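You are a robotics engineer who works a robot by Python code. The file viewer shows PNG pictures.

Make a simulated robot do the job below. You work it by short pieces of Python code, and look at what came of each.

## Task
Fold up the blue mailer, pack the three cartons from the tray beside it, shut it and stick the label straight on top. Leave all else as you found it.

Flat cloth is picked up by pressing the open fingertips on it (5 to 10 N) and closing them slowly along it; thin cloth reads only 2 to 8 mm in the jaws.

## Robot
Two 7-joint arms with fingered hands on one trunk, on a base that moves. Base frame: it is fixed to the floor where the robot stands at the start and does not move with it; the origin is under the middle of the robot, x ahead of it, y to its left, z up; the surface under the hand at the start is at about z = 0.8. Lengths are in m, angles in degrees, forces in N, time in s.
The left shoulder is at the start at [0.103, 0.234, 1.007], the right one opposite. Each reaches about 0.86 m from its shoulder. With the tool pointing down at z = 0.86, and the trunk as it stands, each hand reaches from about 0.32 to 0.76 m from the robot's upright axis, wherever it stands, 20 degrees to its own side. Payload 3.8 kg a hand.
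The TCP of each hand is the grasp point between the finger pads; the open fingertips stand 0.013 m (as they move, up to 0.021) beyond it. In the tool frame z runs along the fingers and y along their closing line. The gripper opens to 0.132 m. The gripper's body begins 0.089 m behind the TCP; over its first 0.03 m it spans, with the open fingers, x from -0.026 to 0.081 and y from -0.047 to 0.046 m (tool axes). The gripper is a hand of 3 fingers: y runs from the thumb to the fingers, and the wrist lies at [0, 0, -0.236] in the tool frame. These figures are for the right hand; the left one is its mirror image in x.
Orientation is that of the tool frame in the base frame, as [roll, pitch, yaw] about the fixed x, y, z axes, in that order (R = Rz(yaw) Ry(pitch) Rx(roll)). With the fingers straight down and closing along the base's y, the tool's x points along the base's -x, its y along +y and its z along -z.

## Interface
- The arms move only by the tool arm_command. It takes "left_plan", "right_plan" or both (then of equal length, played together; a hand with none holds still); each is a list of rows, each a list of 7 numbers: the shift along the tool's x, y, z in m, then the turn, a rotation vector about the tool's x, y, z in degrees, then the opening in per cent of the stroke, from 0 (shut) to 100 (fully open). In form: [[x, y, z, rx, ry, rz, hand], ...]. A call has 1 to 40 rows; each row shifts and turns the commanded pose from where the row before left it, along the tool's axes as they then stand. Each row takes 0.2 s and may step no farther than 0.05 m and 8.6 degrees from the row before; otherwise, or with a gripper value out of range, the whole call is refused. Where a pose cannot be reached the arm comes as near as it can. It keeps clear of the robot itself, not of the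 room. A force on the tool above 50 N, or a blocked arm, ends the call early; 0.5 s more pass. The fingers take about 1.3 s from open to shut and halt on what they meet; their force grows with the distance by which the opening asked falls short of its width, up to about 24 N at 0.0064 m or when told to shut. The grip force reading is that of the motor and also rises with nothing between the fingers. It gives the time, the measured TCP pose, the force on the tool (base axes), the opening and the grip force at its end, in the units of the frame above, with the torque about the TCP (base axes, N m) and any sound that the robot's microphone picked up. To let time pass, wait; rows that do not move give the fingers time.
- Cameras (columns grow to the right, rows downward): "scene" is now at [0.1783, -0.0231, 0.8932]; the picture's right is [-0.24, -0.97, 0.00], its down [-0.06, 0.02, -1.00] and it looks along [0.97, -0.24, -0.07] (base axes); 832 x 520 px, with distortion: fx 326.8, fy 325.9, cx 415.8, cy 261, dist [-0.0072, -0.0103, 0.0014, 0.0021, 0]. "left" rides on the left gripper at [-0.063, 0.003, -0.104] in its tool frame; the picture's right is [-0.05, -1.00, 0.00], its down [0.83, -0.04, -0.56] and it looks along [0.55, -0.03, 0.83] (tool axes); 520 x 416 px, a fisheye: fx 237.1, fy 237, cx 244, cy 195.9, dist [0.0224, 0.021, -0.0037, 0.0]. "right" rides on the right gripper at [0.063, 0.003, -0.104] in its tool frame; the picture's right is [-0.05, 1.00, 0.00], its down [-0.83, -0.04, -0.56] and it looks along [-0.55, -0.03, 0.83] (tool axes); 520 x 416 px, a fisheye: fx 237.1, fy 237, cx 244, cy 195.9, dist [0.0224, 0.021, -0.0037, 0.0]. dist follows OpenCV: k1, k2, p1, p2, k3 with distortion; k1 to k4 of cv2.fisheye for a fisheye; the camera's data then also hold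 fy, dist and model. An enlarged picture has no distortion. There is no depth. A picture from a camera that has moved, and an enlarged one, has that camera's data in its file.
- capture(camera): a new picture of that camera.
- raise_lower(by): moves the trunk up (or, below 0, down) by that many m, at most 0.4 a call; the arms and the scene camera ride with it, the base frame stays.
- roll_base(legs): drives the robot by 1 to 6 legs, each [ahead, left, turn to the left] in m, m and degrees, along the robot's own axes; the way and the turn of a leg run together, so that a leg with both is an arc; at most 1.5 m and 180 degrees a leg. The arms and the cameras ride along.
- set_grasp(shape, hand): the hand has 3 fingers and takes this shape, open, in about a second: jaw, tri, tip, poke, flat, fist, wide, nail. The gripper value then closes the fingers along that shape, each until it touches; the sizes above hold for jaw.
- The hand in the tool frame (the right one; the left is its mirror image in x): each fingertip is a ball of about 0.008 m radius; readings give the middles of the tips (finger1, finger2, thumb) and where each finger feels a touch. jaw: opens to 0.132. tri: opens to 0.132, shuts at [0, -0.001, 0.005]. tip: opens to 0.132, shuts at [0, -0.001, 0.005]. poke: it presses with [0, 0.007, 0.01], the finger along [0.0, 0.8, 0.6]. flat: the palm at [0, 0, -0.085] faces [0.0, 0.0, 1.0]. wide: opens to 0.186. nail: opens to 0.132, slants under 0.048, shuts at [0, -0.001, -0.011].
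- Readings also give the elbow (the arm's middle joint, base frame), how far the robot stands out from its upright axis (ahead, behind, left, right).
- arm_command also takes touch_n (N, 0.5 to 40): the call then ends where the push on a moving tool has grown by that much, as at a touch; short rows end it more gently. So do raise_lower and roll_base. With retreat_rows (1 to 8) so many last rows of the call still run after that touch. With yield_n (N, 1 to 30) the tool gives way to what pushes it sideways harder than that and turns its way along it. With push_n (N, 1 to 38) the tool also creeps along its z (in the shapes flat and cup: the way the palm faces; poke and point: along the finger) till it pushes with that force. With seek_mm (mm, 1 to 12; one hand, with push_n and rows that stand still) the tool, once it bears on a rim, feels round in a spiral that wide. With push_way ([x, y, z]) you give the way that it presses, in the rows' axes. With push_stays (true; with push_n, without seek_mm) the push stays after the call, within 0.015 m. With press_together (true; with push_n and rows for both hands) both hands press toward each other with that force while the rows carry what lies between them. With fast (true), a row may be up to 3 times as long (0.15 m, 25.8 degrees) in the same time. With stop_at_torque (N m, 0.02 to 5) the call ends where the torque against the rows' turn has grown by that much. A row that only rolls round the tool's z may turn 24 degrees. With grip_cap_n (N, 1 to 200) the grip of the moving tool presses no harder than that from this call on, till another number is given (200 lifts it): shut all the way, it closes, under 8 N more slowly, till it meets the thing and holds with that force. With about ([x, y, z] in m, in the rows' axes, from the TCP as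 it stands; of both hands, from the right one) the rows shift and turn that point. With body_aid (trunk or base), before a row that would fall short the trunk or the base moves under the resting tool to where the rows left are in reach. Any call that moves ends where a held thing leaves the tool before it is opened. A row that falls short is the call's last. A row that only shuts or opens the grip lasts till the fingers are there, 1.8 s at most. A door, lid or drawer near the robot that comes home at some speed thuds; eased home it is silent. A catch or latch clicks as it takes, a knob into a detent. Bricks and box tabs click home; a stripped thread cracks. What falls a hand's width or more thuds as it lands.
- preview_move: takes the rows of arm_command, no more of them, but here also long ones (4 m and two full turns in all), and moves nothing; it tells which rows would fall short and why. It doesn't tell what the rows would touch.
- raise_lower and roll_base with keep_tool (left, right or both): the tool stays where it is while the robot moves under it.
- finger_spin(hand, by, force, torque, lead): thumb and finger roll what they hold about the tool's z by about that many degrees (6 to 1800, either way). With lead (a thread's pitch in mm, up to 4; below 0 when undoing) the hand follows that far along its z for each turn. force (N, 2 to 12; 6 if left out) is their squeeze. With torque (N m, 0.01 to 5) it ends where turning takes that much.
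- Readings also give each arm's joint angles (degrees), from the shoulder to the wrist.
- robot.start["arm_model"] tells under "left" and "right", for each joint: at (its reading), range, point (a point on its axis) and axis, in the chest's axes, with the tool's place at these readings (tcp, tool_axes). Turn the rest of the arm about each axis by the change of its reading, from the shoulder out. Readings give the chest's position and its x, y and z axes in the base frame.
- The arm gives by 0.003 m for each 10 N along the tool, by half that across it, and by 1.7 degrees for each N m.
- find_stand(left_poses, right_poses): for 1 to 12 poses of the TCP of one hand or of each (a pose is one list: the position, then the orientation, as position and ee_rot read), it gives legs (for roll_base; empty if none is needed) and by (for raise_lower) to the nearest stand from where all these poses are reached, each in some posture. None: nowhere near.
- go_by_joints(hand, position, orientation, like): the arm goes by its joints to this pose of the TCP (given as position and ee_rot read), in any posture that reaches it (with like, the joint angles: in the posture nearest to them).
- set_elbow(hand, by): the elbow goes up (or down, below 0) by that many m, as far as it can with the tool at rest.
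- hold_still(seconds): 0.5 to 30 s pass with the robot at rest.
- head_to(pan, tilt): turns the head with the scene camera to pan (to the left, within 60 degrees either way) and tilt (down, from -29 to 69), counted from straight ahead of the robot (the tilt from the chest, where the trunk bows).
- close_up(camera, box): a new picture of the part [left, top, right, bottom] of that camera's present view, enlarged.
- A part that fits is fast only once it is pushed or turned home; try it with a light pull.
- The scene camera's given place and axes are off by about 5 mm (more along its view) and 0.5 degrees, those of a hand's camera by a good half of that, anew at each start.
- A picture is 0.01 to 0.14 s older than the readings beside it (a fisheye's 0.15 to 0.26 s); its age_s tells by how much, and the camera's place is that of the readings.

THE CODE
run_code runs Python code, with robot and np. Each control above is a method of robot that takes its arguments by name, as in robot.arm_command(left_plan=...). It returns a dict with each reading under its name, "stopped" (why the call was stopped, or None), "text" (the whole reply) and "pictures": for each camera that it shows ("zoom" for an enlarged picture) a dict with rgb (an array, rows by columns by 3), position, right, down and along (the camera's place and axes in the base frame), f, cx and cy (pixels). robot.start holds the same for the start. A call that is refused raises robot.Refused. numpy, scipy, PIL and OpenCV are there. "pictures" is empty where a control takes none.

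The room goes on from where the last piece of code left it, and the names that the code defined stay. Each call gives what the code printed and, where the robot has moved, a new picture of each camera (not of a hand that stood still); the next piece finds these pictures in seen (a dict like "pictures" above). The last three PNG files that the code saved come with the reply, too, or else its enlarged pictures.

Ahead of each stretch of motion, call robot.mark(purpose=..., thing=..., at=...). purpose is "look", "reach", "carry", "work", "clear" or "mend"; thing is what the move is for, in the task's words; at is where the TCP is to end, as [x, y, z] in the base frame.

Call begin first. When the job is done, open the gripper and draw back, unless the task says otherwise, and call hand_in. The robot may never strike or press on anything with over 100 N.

Request:
begin()

```text
The code runs in /workdir/runs/start0.
time: 0.0
left_position: [0.5459, 0.118, 0.9417]
left_ee_rot: [180.0, 0.0, -179.9]
left_contact_force: [-0.5, 0.3, -0.1]
left_torque: [0.0, -0.02, 0.0]
left_finger_gap: 0.1316
left_grasp_force: 0.0
left_shape: jaw
left_fingertips: [[-0.0114, 0.0739, 0.0045], [0.0122, 0.0743, 0.0046], [0.0003, -0.0759, 0.0042]]
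left_joint angles: [122.0, 53.3, -54.3, 87.4, -83.4, 113.2, -26.0]
left_elbow: [0.4005, 0.3506, 1.0565]
right_position: [0.3532, -0.2628, 1.0058]
right_ee_rot: [-180.0, 0.1, -180.0]
right_contact_force: [-0.4, -0.2, 0.4]
right_torque: [0.0, -0.03, 0.0]
right_finger_gap: 0.132
right_grasp_force: 0.0
right_shape: jaw
right_fingertips: [[0.011, 0.074, 0.0049], [-0.0119, 0.0736, 0.0057], [0.0001, -0.0759, 0.0036]]
right_joint angles: [120.2, 92.1, -39.8, 124.0, 128.0, -115.2, -17.2]
right_elbow: [0.2548, -0.5061, 1.1006]
trunk travel left (down, up): [-0.3, 0.182]
robot x, y, heading: [-0.0027, -0.0001, -0.1]
stands out: [0.633, 0.289, 0.425, 0.575]
chest position: [0.0552, -0.0003, 1.0006]
chest axes: [[0.8433, 0.0, -0.5375], [0.0, 1.0, 0.0], [0.5375, 0.0, 0.8433]]
head pan, tilt: [-14.1, 3.8]
at 0 s; pictures: scene, right, left
```

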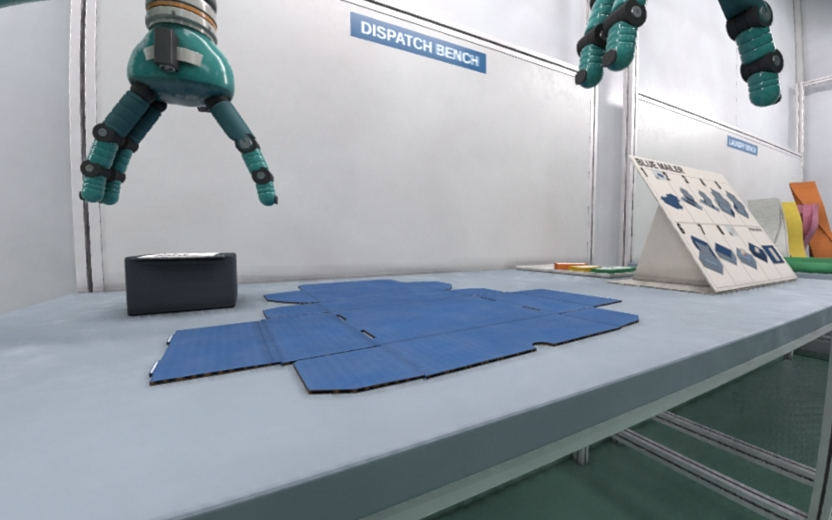

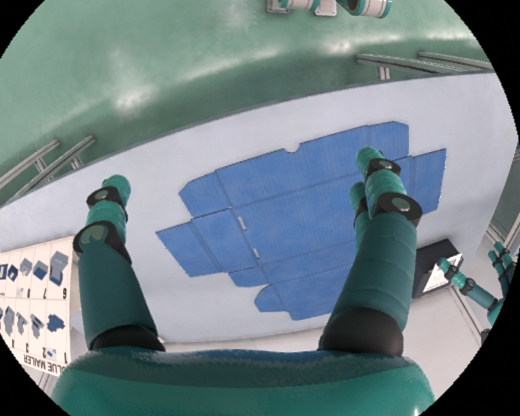

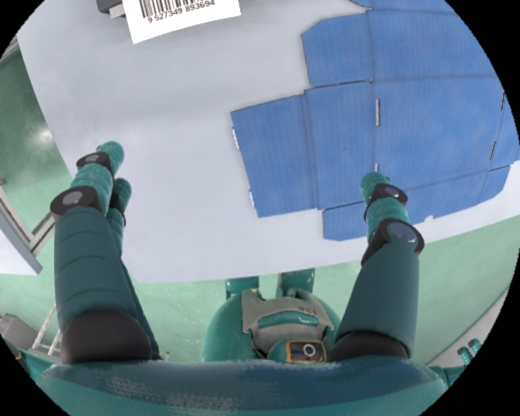

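```python
from PIL import Image
import json
print(robot.start.keys())
print({k:v for k,v in robot.start['pictures']['scene'].items() if k!='rgb'})
print(json.dumps(robot.start['arm_model'],default=str))
z=robot.close_up(camera='scene',box=[620,140,820,300])
Image.fromarray(z['pictures']['zoom']['rgb']).save('card.png')
z=robot.close_up(camera='right',box=[0,230,110,400])
Image.fromarray(z['pictures']['zoom']['rgb']).rotate(180).save('card2.png')
z=robot.close_up(camera='scene',box=[490,220,670,310])
Image.fromarray(z['pictures']['zoom']['rgb']).save('tray.png')
```

```text
dict_keys(['stopped', 'text', 'time', 'left_position', 'left_ee_rot', 'left_contact_force', 'left_torque', 'left_finger_gap', 'left_grasp_force', 'left_shape', 'left_fingertips', 'left_joint angles', 'left_elbow', 'right_position', 'right_ee_rot', 'right_contact_force', 'right_torque', 'right_finger_gap', 'right_grasp_force', 'right_shape', 'right_fingertips', 'right_joint angles', 'right_elbow', 'trunk travel left (down, up)', 'robot x, y, heading', 'stands out', 'chest position', 'chest axes', 'head pan, tilt', 'pictures', 'arm_model'])
{'position': array([ 0.1783, -0.0231,  0.8932]), 'right': array([-0.2436, -0.9699,  0.    ]), 'down': array([-0.0637,  0.016 , -0.9978]), 'along': array([ 0.9678, -0.2431, -0.0657]), 'f': 326.8, 'cx': 415.8, 'cy': 261.0, 'fy': 325.9, 'dist': array([-0.0072, -0.0103,  0.0014,  0.0021,  0.    ]), 'model': 'radial', 'age_s': 0.045}
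{"left": {"at": [121.98, 53.34, -54.26, 87.38, -83.41, 113.15, -25.97], "range": [[-66.0, 170.0], [-23.0, 147.0], [-147.0, 147.0], [2.0, 144.0], [-164.0, 164.0], [-115.0, 115.0], [-172.0, 172.0]], "point": [[0.02, 0.1739, 0.0], [0.0373, 0.2337, 0.0298], [0.1035, 0.276, 0.0862], [0.261, 0.3496, 0.2332], [0.2933, 0.285, 0.3019], [0.3192, 0.1177, 0.4128], [0.3488, 0.1177, 0.3664]], "axis": [[0.0, -0.9553, -0.2955], [-0.5296, -0.2507, 0.8104], [-0.6849, -0.4373, -0.5828], [0.7222, -0.3009, -0.6228], [-0.1282, 0.8266, -0.548], [0.7582, 0.4379, 0.4831], [-0.5374, 0.0001, 0.8433]], "slides": [false, false, false, false, false, false, false], "tcp": [0.4463, 0.1176, 0.2134], "tool_axes": [[-0.8433, -0.0001, -0.5374], [0.0, 1.0, -0.0001], [0.5374, -0.0001, -0.8433]]}, "right": {"at": [120.24, 92.09, -39.8, 123.99, 127.98, -115.16, -17.19], "range": [[-66.0, 170.0], [-23.0, 147.0], [-147.0, 147.0], [2.0, 144.0], [-164.0, 164.0], [-115.0, 115.0], [-172.0, 172.0]], "point": [[0.02, -0.1739, 0.0], [0.0376, -0.2339, 0.0293], [0.0594, -0.3193, 0.069], [0.1145, -0.5055, 0.1878], [0.1221, -0.4374, 0.2602], [0.1213, -0.2624, 0.3618], [0.1509, -0.2624, 0.3155]], "axis": [[0.0, -0.9553, 0.2955], [0.5037, -0.2553, -0.8253], [0.225, -0.8836, 0.4106], [-0.9632, -0.1382, 0.2305], [-0.004, 0.865, 0.5018], [0.8046, -0.2952, 0.5153], [0.5392, -0.0005, -0.8422]], "slides": [false, false, false, false, false, false, false], "tcp": [0.2487, -0.2625, 0.1627], "tool_axes": [[-0.8422, -0.0004, -0.5392], [0.0, 1.0, -0.0006], [0.5392, -0.0005, -0.8422]]}}
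at 0 s; pictures: card.png, card2.png, tray.png
```

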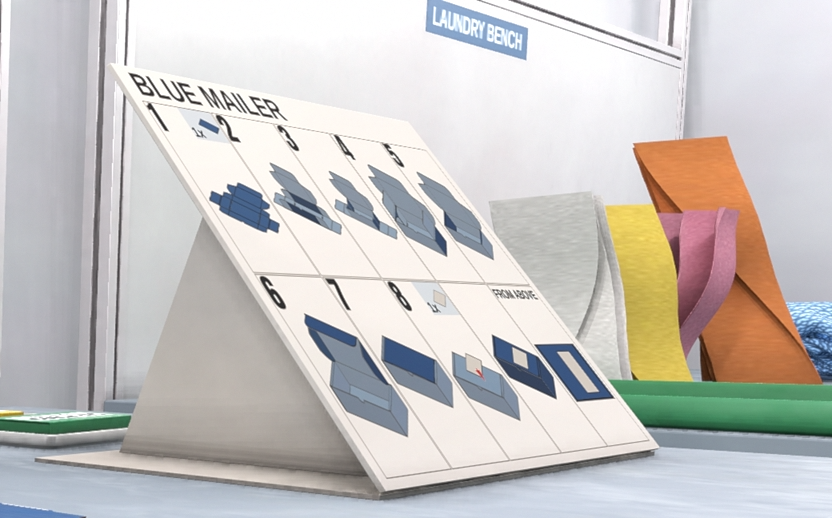

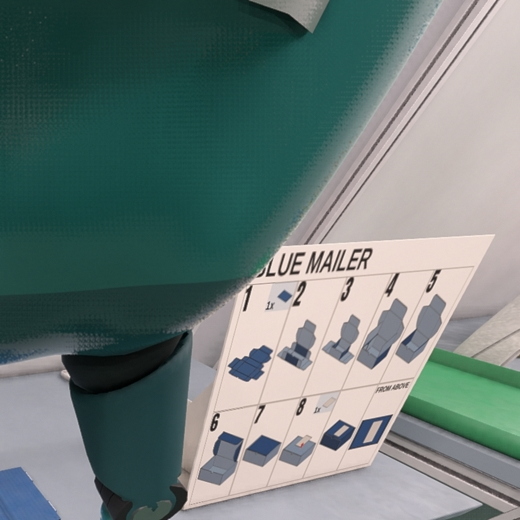

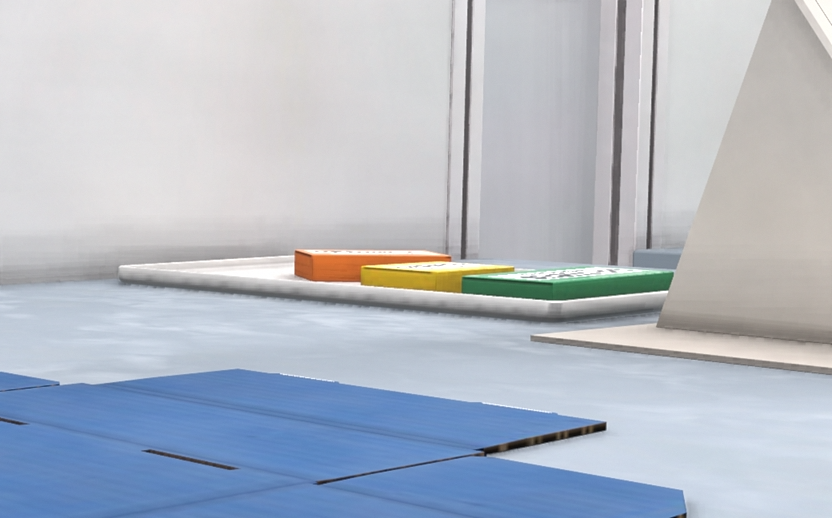

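```python
def zoom(cam,box,name,rot=0):
    z=robot.close_up(camera=cam,box=box)
    p=z['pictures']['zoom']
    im=Image.fromarray(p['rgb'])
    if rot: im=im.rotate(rot,expand=True)
    im.save(name)
    return p
p=zoom('right',[0,235,80,315],'card2.png',180)
p=zoom('right',[0,285,80,365],'card3.png',180)
p=zoom('scene',[650,170,770,240],'card4.png')
print(p['rgb'].shape)
```

```text
(518, 832, 3)
at 0 s; pictures: card2.png, card3.png, card4.png
```

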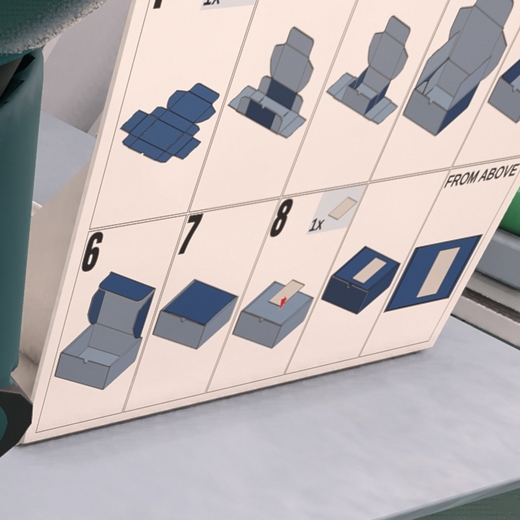

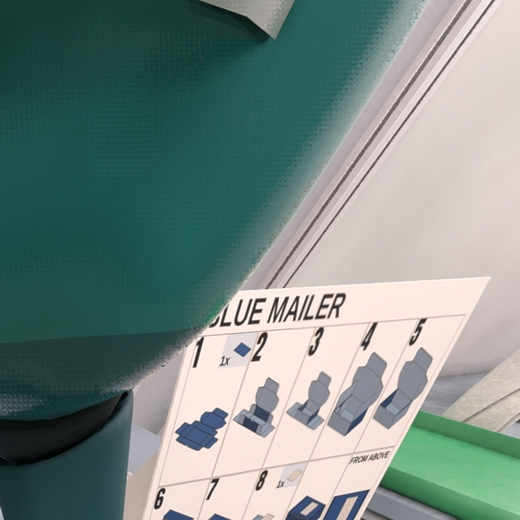

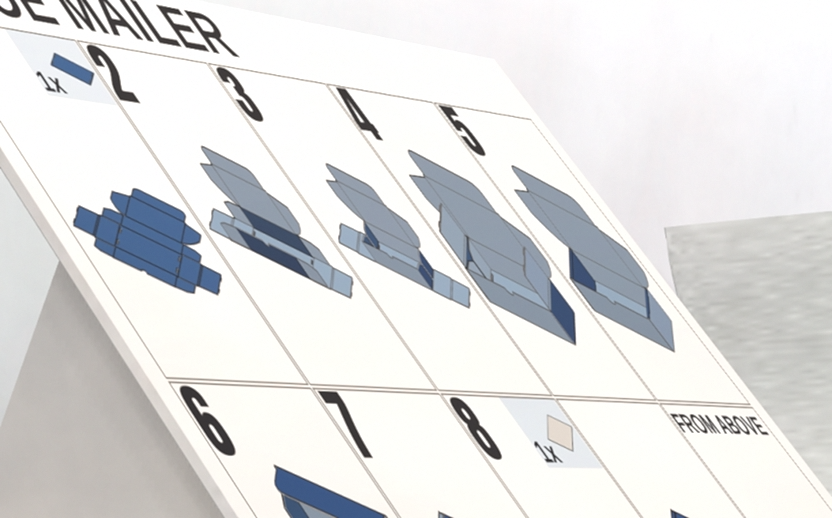

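```python
p=zoom('right',[15,288,60,320],'card2.png',180)
p=zoom('right',[0,290,35,325],'card3.png',180)
p=zoom('right',[0,248,80,295],'card4.png',180)
```

```text
at 0 s; pictures: card2.png, card3.png, card4.png
```

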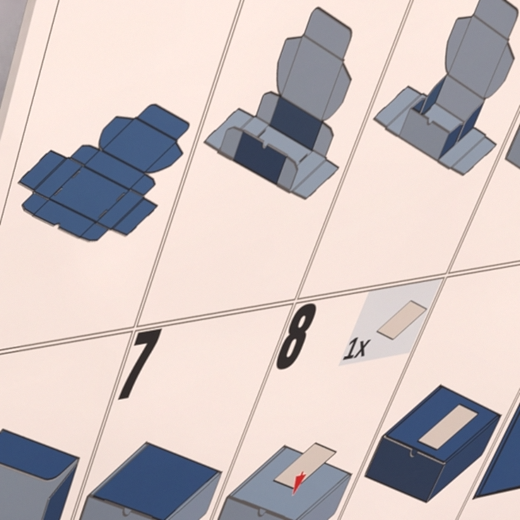

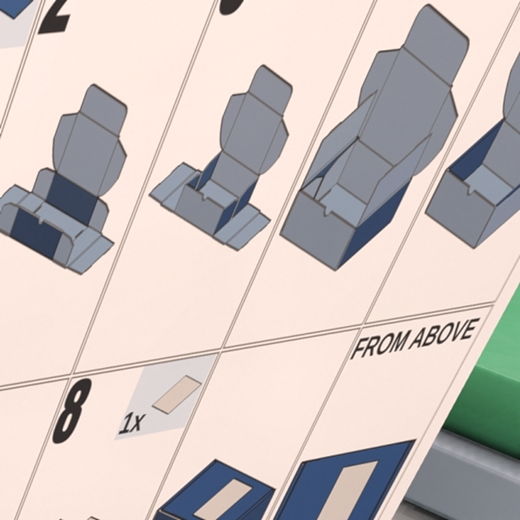

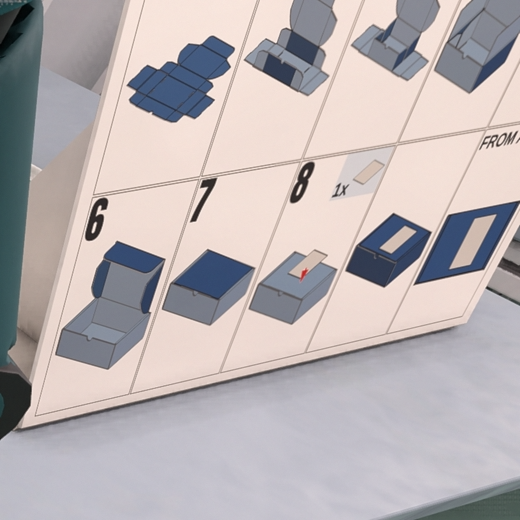

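```python
import cv2
from scipy.spatial.transform import Rotation as Rot
def proj(p,P):
    P=np.asarray(P,float); d=P-p['position']
    x=d@p['right']; y=d@p['down']; z=d@p['along']
    f=p['f']; fy=p.get('fy',f)
    m=p.get('model',None); k=p.get('dist',None)
    if m is None or k is None:
        u=x/z; v=y/z; ok=z>0
    elif 'fish' in m:
        r=np.hypot(x,y); th=np.arctan2(r,z)
        td=th*(1+k[0]*th**2+k[1]*th**4+k[2]*th**6+k[3]*th**8)
        u=td*x/np.maximum(r,1e-9); v=td*y/np.maximum(r,1e-9); ok=th<1.5
    else:
        a=x/z;b=y/z;r2=a*a+b*b
        s=1+k[0]*r2+k[1]*r2**2+k[4]*r2**3
        u=a*s+2*k[2]*a*b+k[3]*(r2+2*a*a); v=b*s+k[2]*(r2+2*b*b)+2*k[3]*a*b; ok=(z>0)&(r2<3)
    U=f*u+p['cx']; V=fy*v+p['cy']
    U=np.where(ok,U,-1e4); V=np.where(ok,V,-1e4)
    return np.stack([U,V],-1)
def ray(p,u,v):
    f=p['f']; fy=p.get('fy',f); m=p.get('model',None); k=p.get('dist',None)
    K=np.array([[f,0,p['cx']],[0,fy,p['cy']],[0,0,1.]])
    if m is None or k is None:
        d=np.array([(u-p['cx'])/f,(v-p['cy'])/fy,1])
    elif 'fish' in m:
        a=(u-p['cx'])/f;b=(v-p['cy'])/fy; td=np.hypot(a,b); th=td
        for i in range(30): th=td/(1+k[0]*th**2+k[1]*th**4+k[2]*th**6+k[3]*th**8)
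        d=np.array([np.sin(th)*a/td,np.sin(th)*b/td,np.cos(th)])
    else:
        q=cv2.undistortPoints(np.array([[[u,v]]],float),K,np.array(k))[0,0]; d=np.array([q[0],q[1],1])
    D=d[0]*p['right']+d[1]*p['down']+d[2]*p['along']
    return D/np.linalg.norm(D)
def onz(p,u,v,z):
    D=ray(p,u,v); return p['position']+D*(z-p['position'][2])/D[2]
def tri(*obs):
    A=np.zeros((3,3));b=np.zeros(3)
    for p,u,v in obs:
        D=ray(p,u,v);M=np.eye(3)-np.outer(D,D);A+=M;b+=M@p['position']
    X=np.linalg.solve(A,b)
    return X,[float(np.linalg.norm(np.cross(X-p['position'],ray(p,u,v)))) for p,u,v in obs]
def ortho(ps,z,xr,yr,res=0.001,name=None,grid=0.05):
    if isinstance(ps,dict): ps=[ps]
    xs=np.arange(xr[1],xr[0],-res); ys=np.arange(yr[1],yr[0],-res)
    X,Y=np.meshgrid(xs,ys,indexing='ij'); P=np.stack([X,Y,np.full_like(X,z)],-1)
    out=np.zeros(X.shape+(3,),np.uint8)
    for p in ps:
        uv=proj(p,P).astype(np.float32)
        im=cv2.remap(p['rgb'],uv[...,0],uv[...,1],cv2.INTER_CUBIC)
        h,w=p['rgb'].shape[:2]
        ok=(uv[...,0]>1)&(uv[...,0]<w-2)&(uv[...,1]>1)&(uv[...,1]<h-2)
        out[ok]=im[ok]
    if grid:
        o=out.copy()
        for x in np.arange(np.ceil(xr[0]/grid)*grid,xr[1],grid):
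            r=int(round((xr[1]-x)/res)); cv2.line(o,(0,r),(o.shape[1],r),(255,255,0),1); cv2.putText(out,'%.2f'%x,(2,r-2),0,0.4,(255,0,0),1);cv2.putText(o,'%.2f'%x,(2,r-2),0,0.4,(255,0,0),1)
        for y in np.arange(np.ceil(yr[0]/grid)*grid,yr[1],grid):
            c=int(round((yr[1]-y)/res)); cv2.line(o,(c,0),(c,o.shape[0]),(255,255,0),1); cv2.putText(out,'%.2f'%y,(c+2,12),0,0.4,(255,0,0),1);cv2.putText(o,'%.2f'%y,(c+2,12),0,0.4,(255,0,0),1)
        out=(0.75*out+0.25*o).astype(np.uint8)
    if name: Image.fromarray(out).save(name)
    return out
def tiles(cam,box,nx,ny,ov=0.15):
    l,t,r,b=box; w=(r-l)/nx; h=(b-t)/ny; ps=[]
    W,H=(832,520) if cam=='scene' else (520,416)
    for i in range(nx):
        for j in range(ny):
            bb=[max(0,l+(i-ov)*w),max(0,t+(j-ov)*h),min(W,l+(i+1+ov)*w),min(H,t+(j+1+ov)*h)]
            ps.append(robot.close_up(camera=cam,box=[int(v) for v in bb])['pictures']['zoom'])
    return ps
S0=robot.start['pictures']
print(S0['right']['model'])
R0=tiles('right',[100,100,480,340],4,3)
L0=tiles('left',[80,0,520,260],4,3)
ortho([S0['right']]+R0,0.803,(0.2,0.85),(-0.55,0.35),0.0008,'r.png')
ortho([S0['left']]+L0,0.803,(0.2,0.85),(-0.55,0.35),0.0008,'l.png')
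ortho([S0['scene']],0.803,(0.2,0.95),(-0.75,0.35),0.001,'s.png')
```

```text
fisheye
at 0 s; pictures: r.png, l.png, s.png
```

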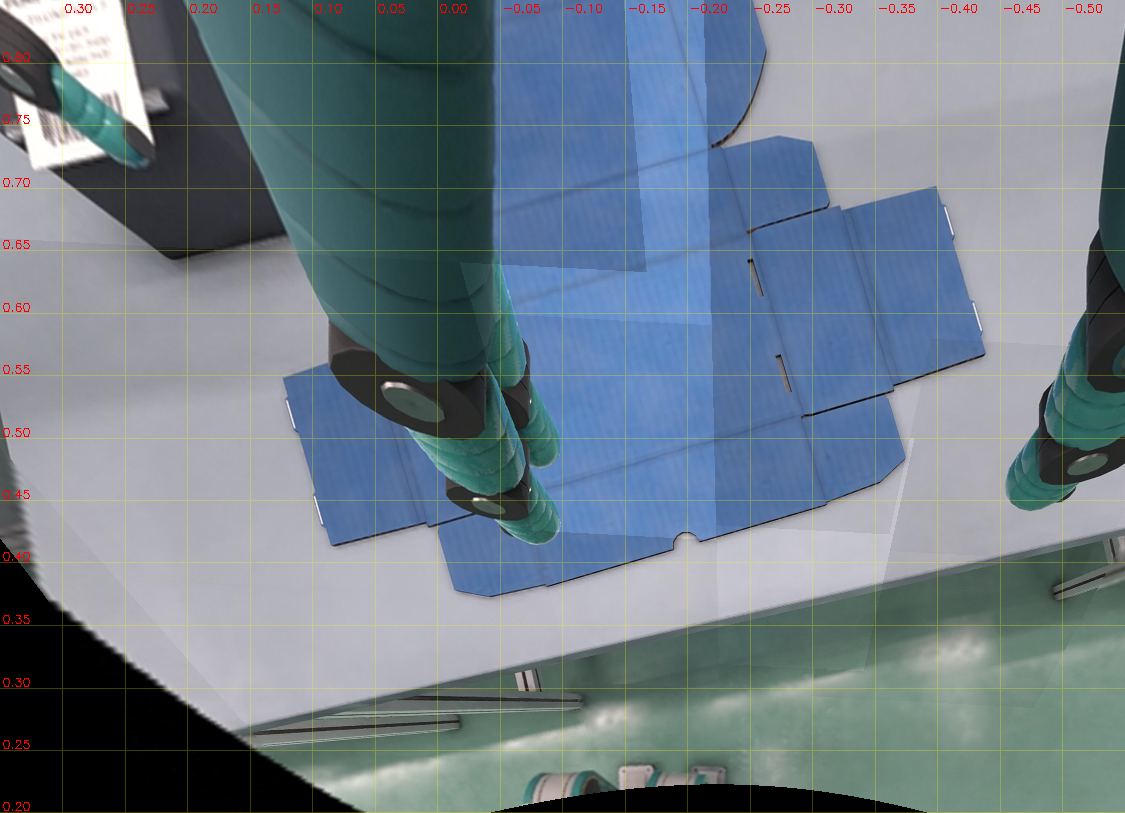

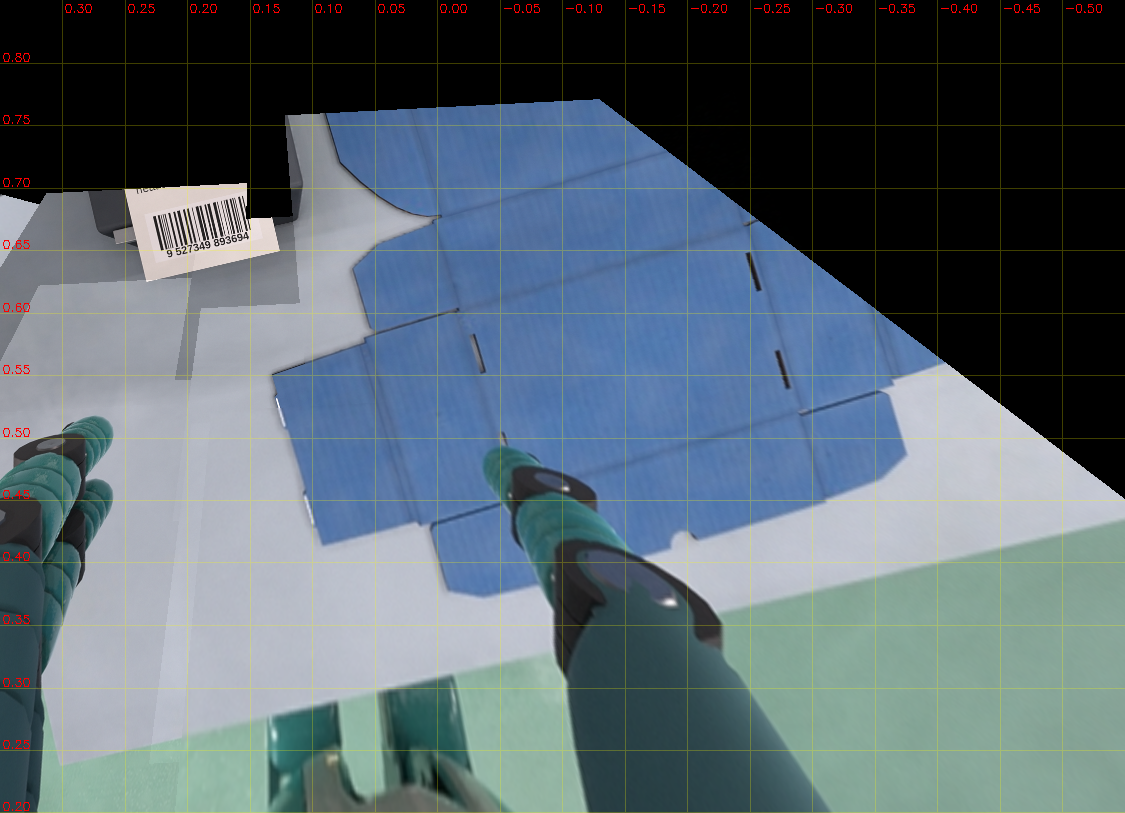

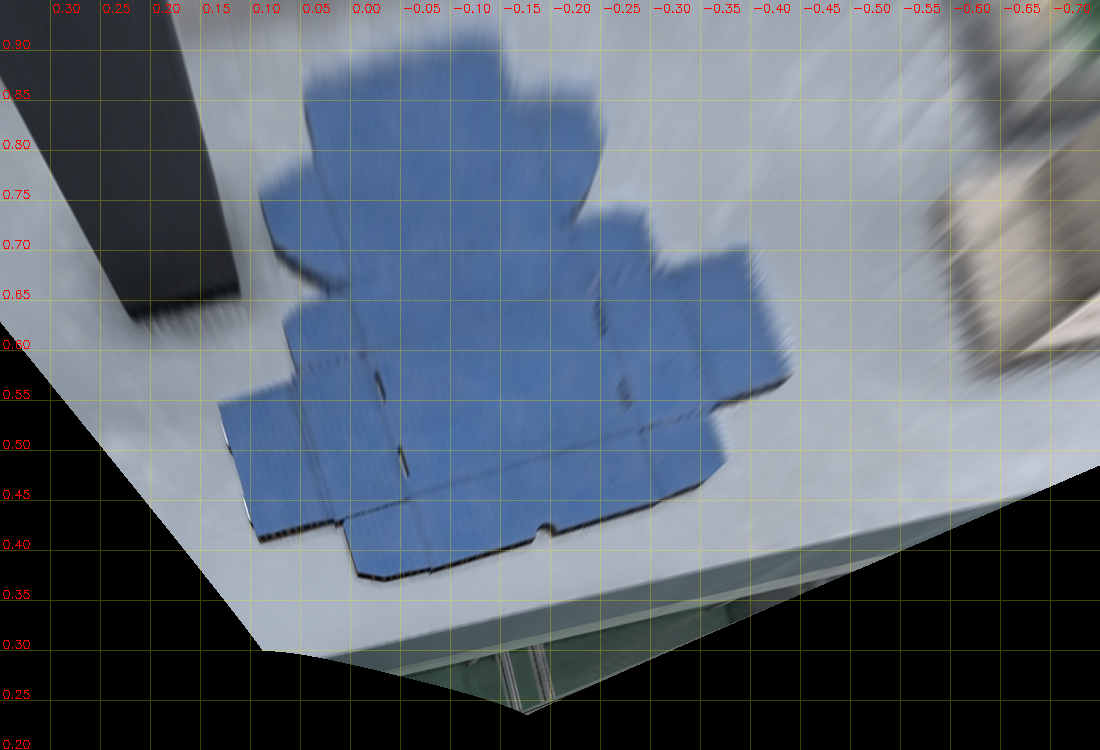

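```python
p1=zoom('scene',[130,290,350,410],'a.png')
p2=zoom('scene',[240,260,480,350],'b.png')
p3=zoom('scene',[440,270,660,380],'c.png')
```

```text
at 0 s; pictures: a.png, b.png, c.png
```

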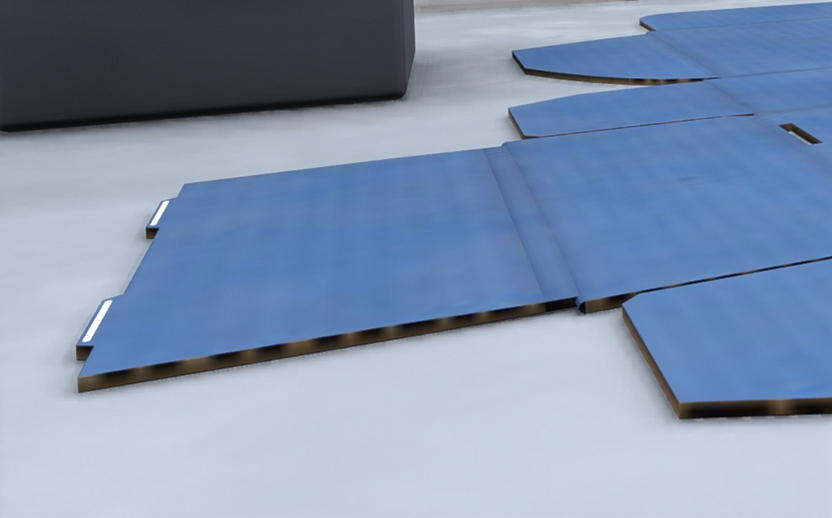

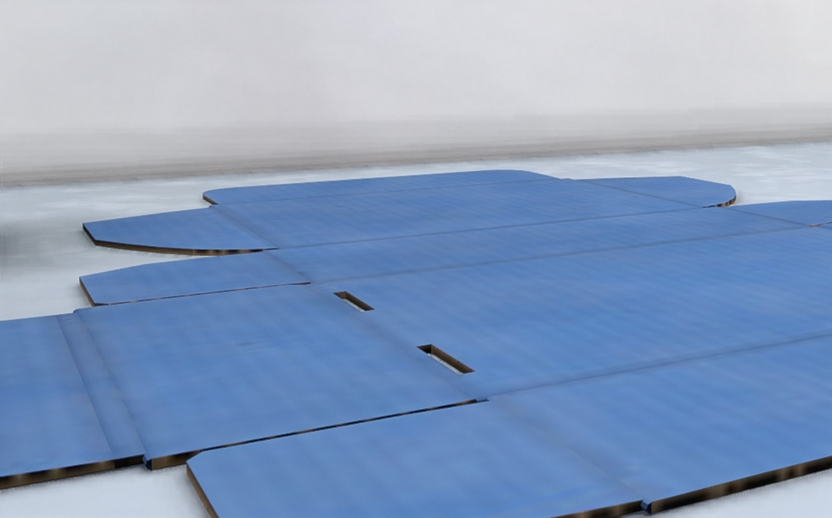

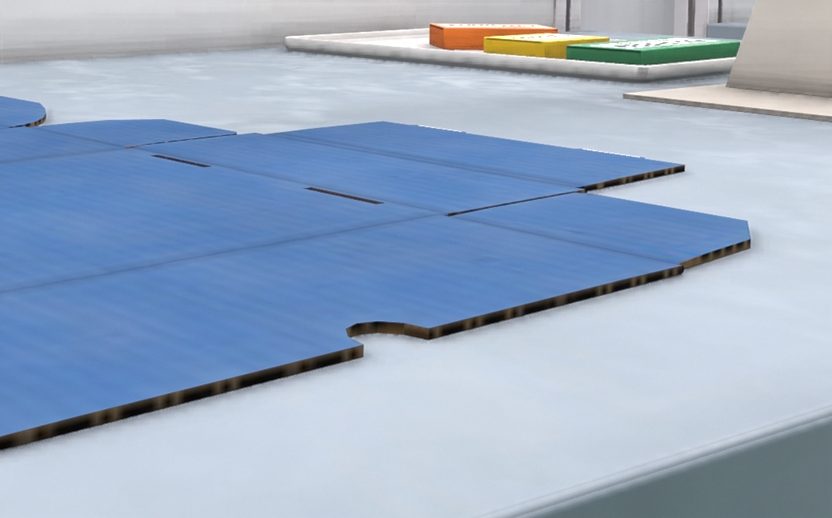

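```python
p1=zoom('scene',[60,0,300,220],'a.png')
p2=zoom('scene',[220,150,310,215],'b.png')
p3=zoom('scene',[560,0,800,130],'c.png')
```

```text
at 0 s; pictures: a.png, b.png, c.png
```

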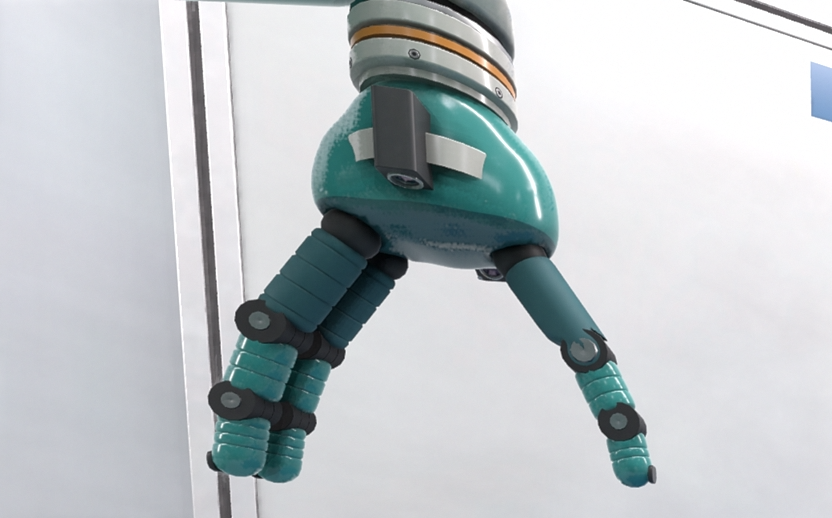

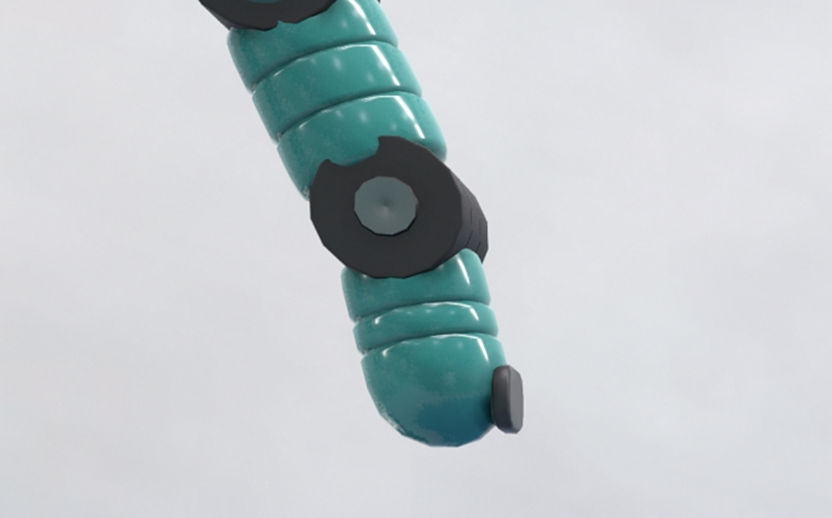

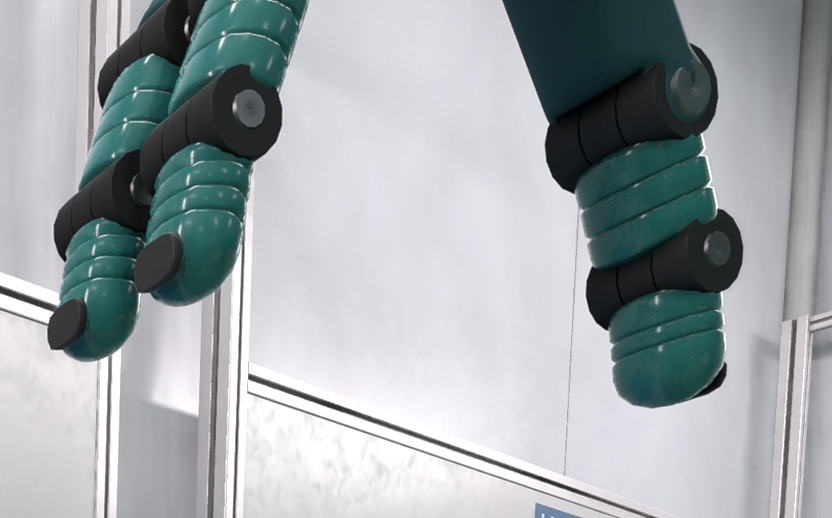

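```python
p1=zoom('scene',[110,230,250,325],'a.png')
p2=zoom('right',[400,225,490,315],'b.png',180)
p3=zoom('left',[80,0,260,70],'c.png')
```

```text
at 0 s; pictures: a.png, b.png, c.png
```

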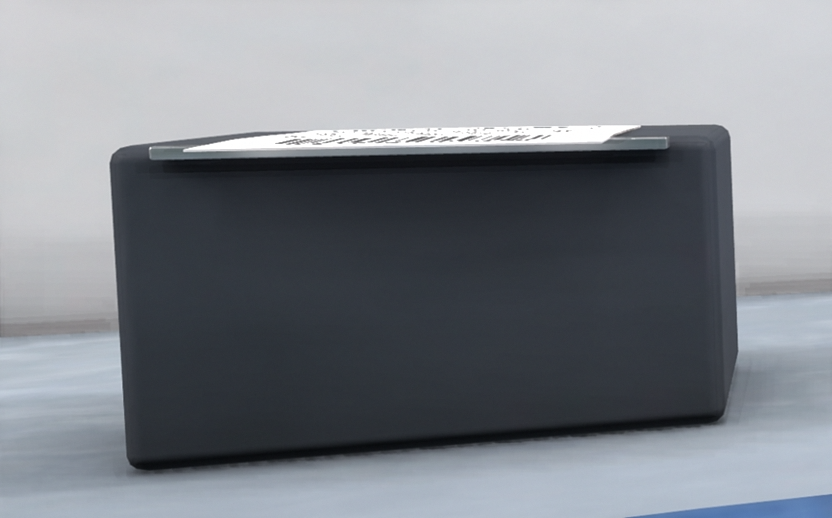

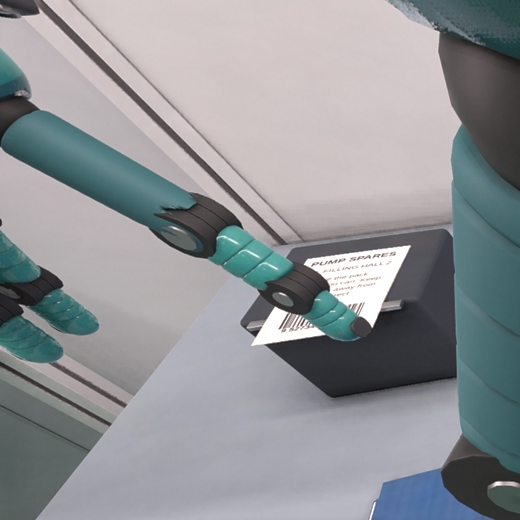

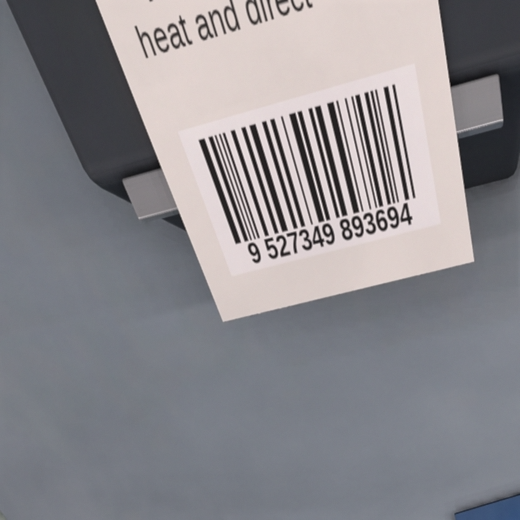

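```python
def frame(c,ang):
    a=np.radians(ang); ex=np.array([np.cos(a),np.sin(a),0]); ey=np.array([-np.sin(a),np.cos(a),0])
    return dict(c=np.array(c,float),R=np.stack([ex,ey,[0,0,1]],1),ang=ang)
# box frame: X away from robot, Y left, Z up from table
def W(F,p): return F['c']+np.asarray(p,float)@F['R'].T
def B(F,p): return (np.asarray(p,float)-F['c'])@F['R']
def orthoF(ps,F,z,xr,yr,res=0.0005,name=None,grid=0.02,lines=None):
    if isinstance(ps,dict): ps=[ps]
    xs=np.arange(xr[1],xr[0],-res); ys=np.arange(yr[1],yr[0],-res)
    X,Y=np.meshgrid(xs,ys,indexing='ij'); P=W(F,np.stack([X,Y,np.full_like(X,z)],-1))
    out=np.zeros(X.shape+(3,),np.uint8)
    for p in ps:
        uv=proj(p,P).astype(np.float32)
        im=cv2.remap(p['rgb'],uv[...,0],uv[...,1],cv2.INTER_CUBIC)
        h,w=p['rgb'].shape[:2]
        ok=(uv[...,0]>1)&(uv[...,0]<w-2)&(uv[...,1]>1)&(uv[...,1]<h-2)
        out[ok]=im[ok]
    if grid:
        o=out.copy()
        for x in np.arange(np.ceil(xr[0]/grid)*grid,xr[1],grid):
            r=int(round((xr[1]-x)/res)); cv2.line(o,(0,r),(o.shape[1],r),(255,255,0),1)
            for im in (o,out): cv2.putText(im,'%d'%round(x*1000),(2,r-2),0,0.35,(255,0,0),1)
        for y in np.arange(np.ceil(yr[0]/grid)*grid,yr[1],grid):
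            c=int(round((yr[1]-y)/res)); cv2.line(o,(c,0),(c,o.shape[0]),(255,255,0),1)
            for im in (o,out): cv2.putText(im,'%d'%round(y*1000),(c+2,12),0,0.35,(255,0,0),1)
        out=(0.8*out+0.2*o).astype(np.uint8)
    if name: Image.fromarray(out).save(name)
    return out
F=frame([0.558,-0.155,0.8],15.8)
R1=tiles('right',[150,200,380,345],3,3)
orthoF([S0['right']]+R0+R1,F,0.003,(-0.17,0.40),(-0.30,0.30),0.0005,'r.png')
orthoF([S0['left']]+L0,F,0.003,(-0.17,0.25),(-0.30,0.30),0.0005,'l.png')
```

```text
at 0 s; pictures: r.png, l.png
```

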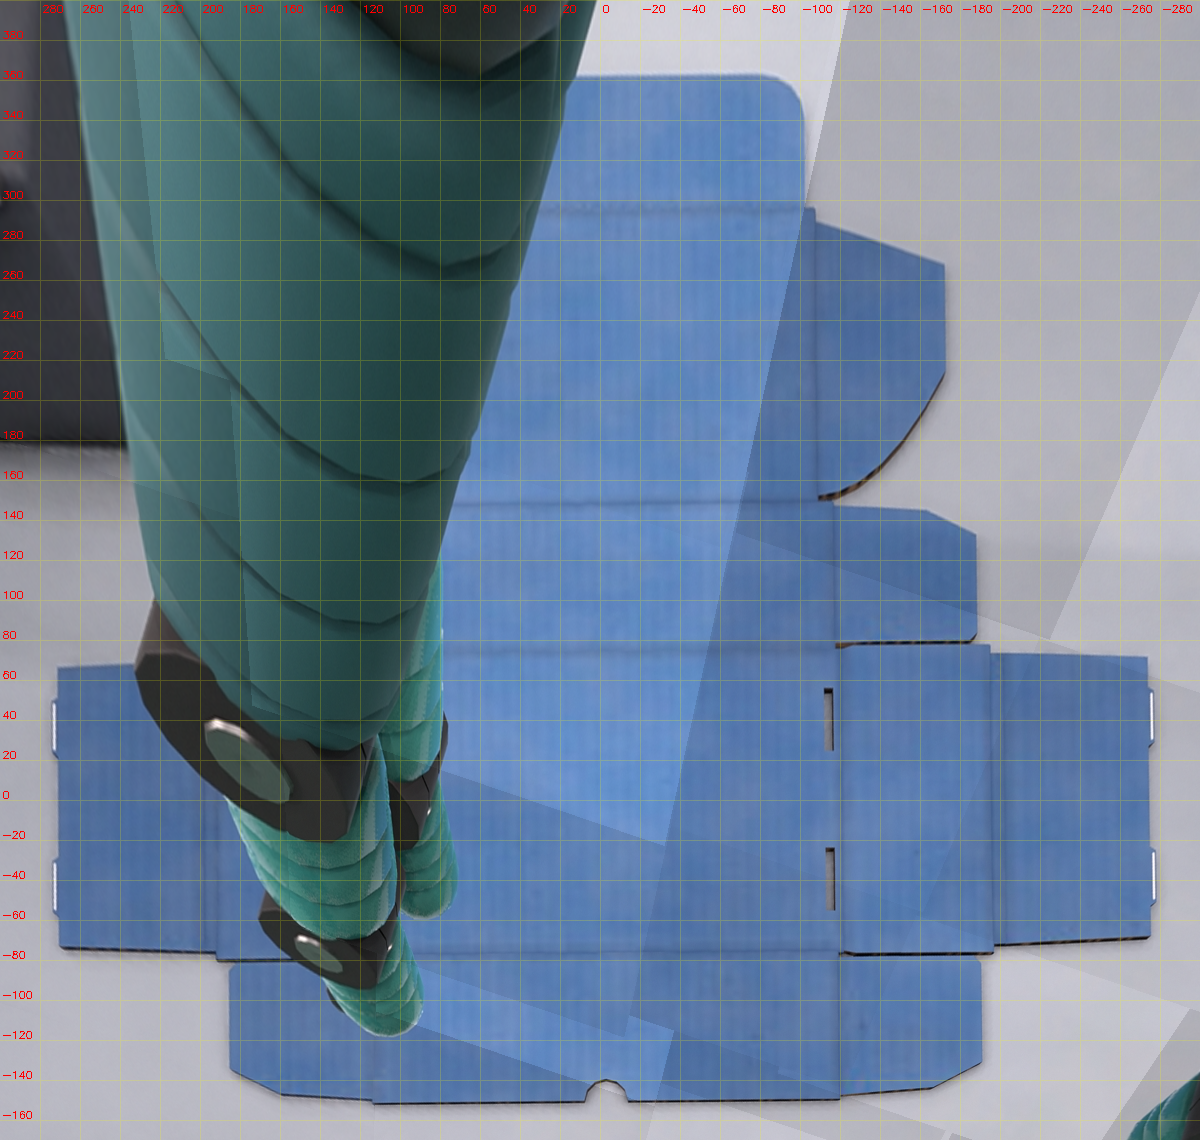

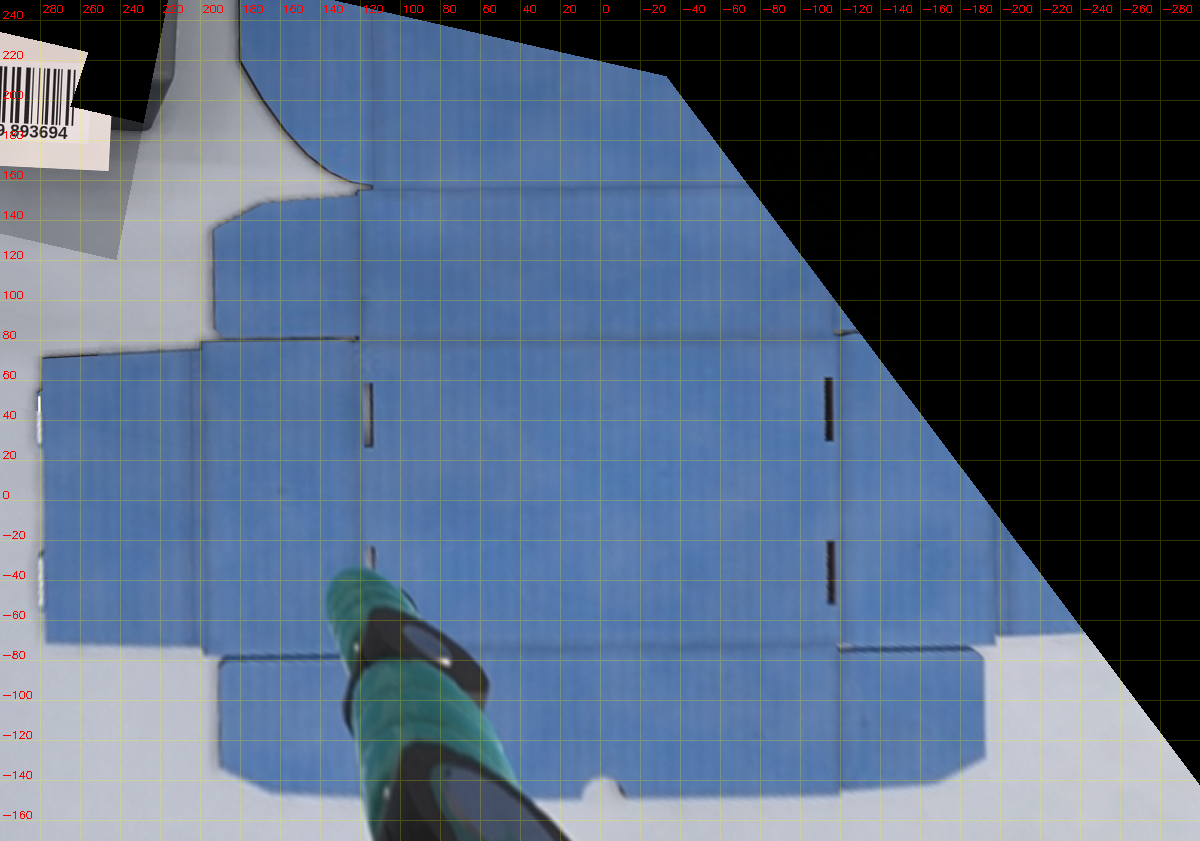

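```python
p1=zoom('right',[220,0,500,130],'a.png',180)
p2=zoom('left',[150,230,400,390],'b.png')
p3=zoom('scene',[430,300,832,520],'c.png')
```

```text
at 0 s; pictures: a.png, b.png, c.png
```

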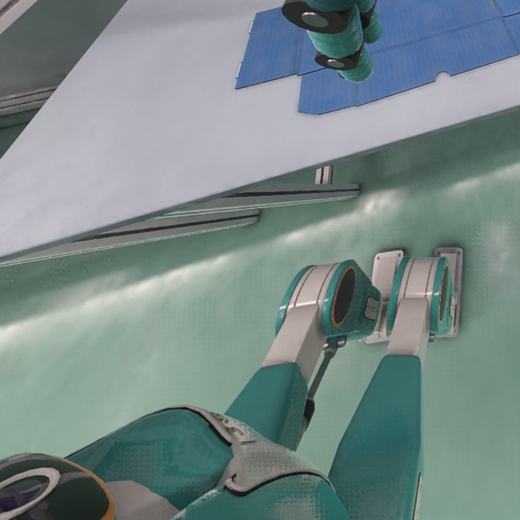

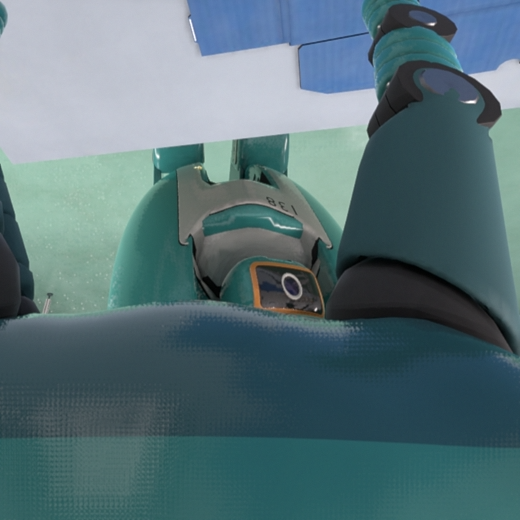

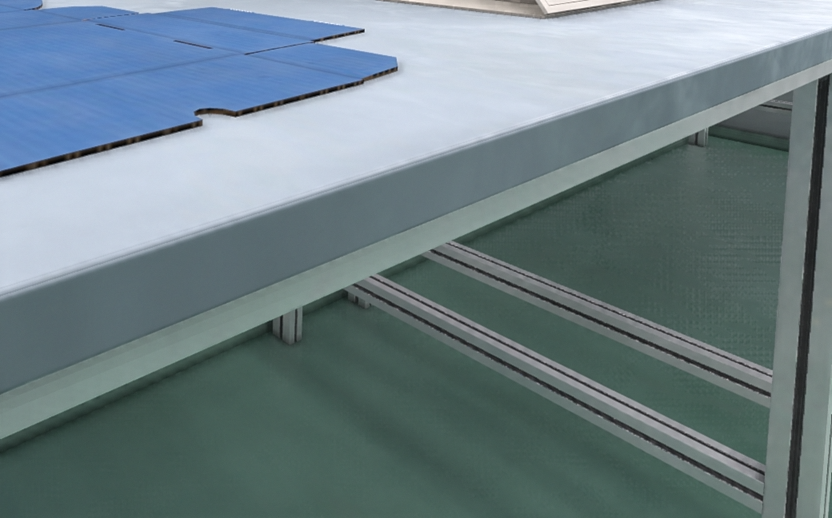

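```python
LAST={}
def keep(r):
    global LAST
    LAST=r; return r
def brief(r,keys=None):
    print('stopped:',r['stopped'])
    print(r['text'])
robot.mark(purpose='reach',thing='blue mailer',at=[0.56,-0.03,0.94])
r=keep(robot.raise_lower(by=0.17,keep_tool='both'))
brief(r)
```

```text
stopped: None
time: 3.2
left_position: [0.5451, 0.1174, 0.9403]
left_ee_rot: [180.0, -0.1, -179.9]
left_contact_force: [0.2, -0.5, -0.3]
left_torque: [0.0, 0.0, -0.04]
left_finger_gap: 0.1316
left_grasp_force: 0.1
left_shape: jaw
left_fingertips: [[-0.0114, 0.0739, 0.0045], [0.0122, 0.0743, 0.0046], [0.0003, -0.0759, 0.0042]]
left_joint angles: [89.9, 41.7, -68.2, 76.6, -92.9, 91.3, -36.9]
left_elbow: [0.3424, 0.3393, 1.1729]
right_position: [0.3524, -0.2625, 1.0043]
right_ee_rot: [-180.0, 0.0, -180.0]
right_contact_force: [-0.2, -0.4, -0.8]
right_torque: [0.0, -0.02, 0.0]
right_finger_gap: 0.132
right_grasp_force: 0.0
right_shape: jaw
right_fingertips: [[0.011, 0.074, 0.0049], [-0.0119, 0.0736, 0.0057], [0.0001, -0.0759, 0.0036]]
right_joint angles: [84.1, 85.6, -62.0, 128.8, 101.5, -88.8, -26.7]
right_elbow: [0.1927, -0.5141, 1.2435]
trunk travel left (down, up): [-0.47, 0.012]
robot x, y, heading: [-0.0027, -0.0001, -0.1]
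stands out: [0.634, 0.28, 0.406, 0.583]
chest position: [-0.0051, 0.0001, 1.173]
chest axes: [[0.9834, 0.0, -0.1812], [0.0, 1.0, 0.0], [0.1812, 0.0, 0.9834]]
head pan, tilt: [-14.1, 3.8]
at 3 s; pictures: scene
```

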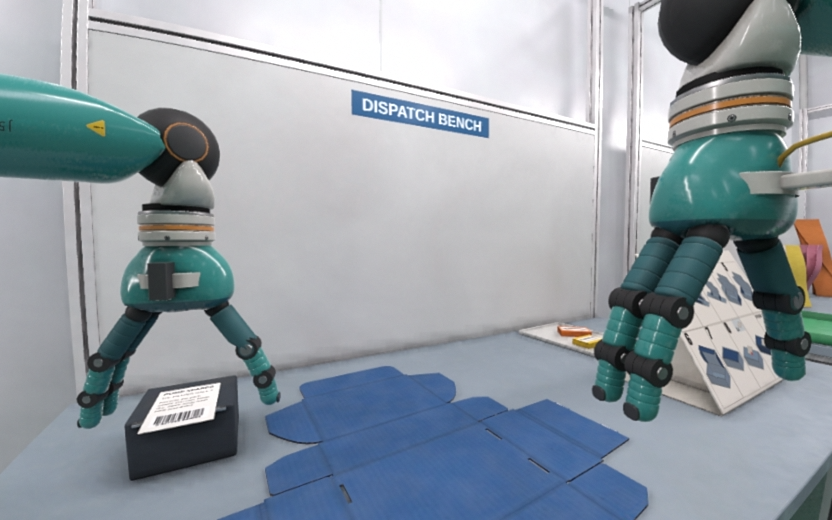

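```python
from scipy.optimize import least_squares
AM=robot.start['arm_model']
def chest(r=None):
    r=r or LAST
    return np.array(r['chest position']),np.array(r['chest axes']).T
def fk(h,q,ch=None):
    m=AM[h]; c,Rc=ch if ch is not None else chest()
    R=np.eye(3); t=np.zeros(3); pts=[]
    for i in range(7):
        a=np.array(m['axis'][i]); a=a/np.linalg.norm(a); p=np.array(m['point'][i])
        pts.append(R@p+t)
        Ri=Rot.from_rotvec(a*np.radians(q[i]-m['at'][i])).as_matrix()
        t=t+R@(p-Ri@p); R=R@Ri
    P=R@np.array(m['tcp'])+t; Rt=R@np.array(m['tool_axes']).T
    return c+Rc@P,Rc@Rt,[c+Rc@p for p in pts]
def pose(h,r=None):
    r=r or LAST
    return np.array(r[h+'_position']),Rot.from_euler('xyz',r[h+'_ee_rot'],degrees=True).as_matrix()
for h in ('left','right'):
    P,R,pts=fk(h,LAST[h+'_joint angles']); print(P,pose(h)[0],np.round(R,3),np.round(pts,3))
def ik(h,P,R,q0,ch=None,w=0.0005):
    lo,hi=np.array(AM[h]['range']).T; q0=np.clip(np.array(q0,float),lo+0.6,hi-0.6)
    def f(q):
        p,r,_=fk(h,q,ch)
        return np.r_[(p-P)*10,Rot.from_matrix(r@R.T).as_rotvec()*2,w*(q-q0)/10]
    s=least_squares(f,q0,bounds=(lo+0.5,hi-0.5))
    e=f(s.x)
    return s.x,np.linalg.norm(e[:3])/10,np.degrees(np.linalg.norm(e[3:6])/2)
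print(seen['scene']['position'])
sc=seen['scene']
ortho([sc],0.803,(0.4,1.15),(-0.95,0.35),0.0012,'s.png')
```

```text
[0.547196   0.11755857 0.9393687 ] [0.5451 0.1174 0.9403] [[-1.     0.    -0.002]
 [ 0.     1.     0.   ]
 [ 0.002  0.    -1.   ]] [[0.015 0.174 1.169]
 [0.038 0.237 1.185]
 [0.127 0.275 1.18 ]
 [0.346 0.338 1.171]
 [0.426 0.279 1.172]
 [0.548 0.118 1.176]
 [0.548 0.118 1.121]]
[ 0.35351877 -0.2618479   1.00366556] [ 0.3524 -0.2625  1.0043] [[-1.    -0.001 -0.   ]
 [-0.001  1.    -0.   ]
 [ 0.    -0.    -1.   ]] [[ 0.015 -0.174  1.169]
 [ 0.038 -0.237  1.183]
 [ 0.077 -0.324  1.199]
 [ 0.194 -0.515  1.24 ]
 [ 0.263 -0.443  1.244]
 [ 0.354 -0.262  1.24 ]
 [ 0.354 -0.262  1.185]]
[ 0.2002 -0.0231  1.0934]
at 3 s; pictures: s.png
```

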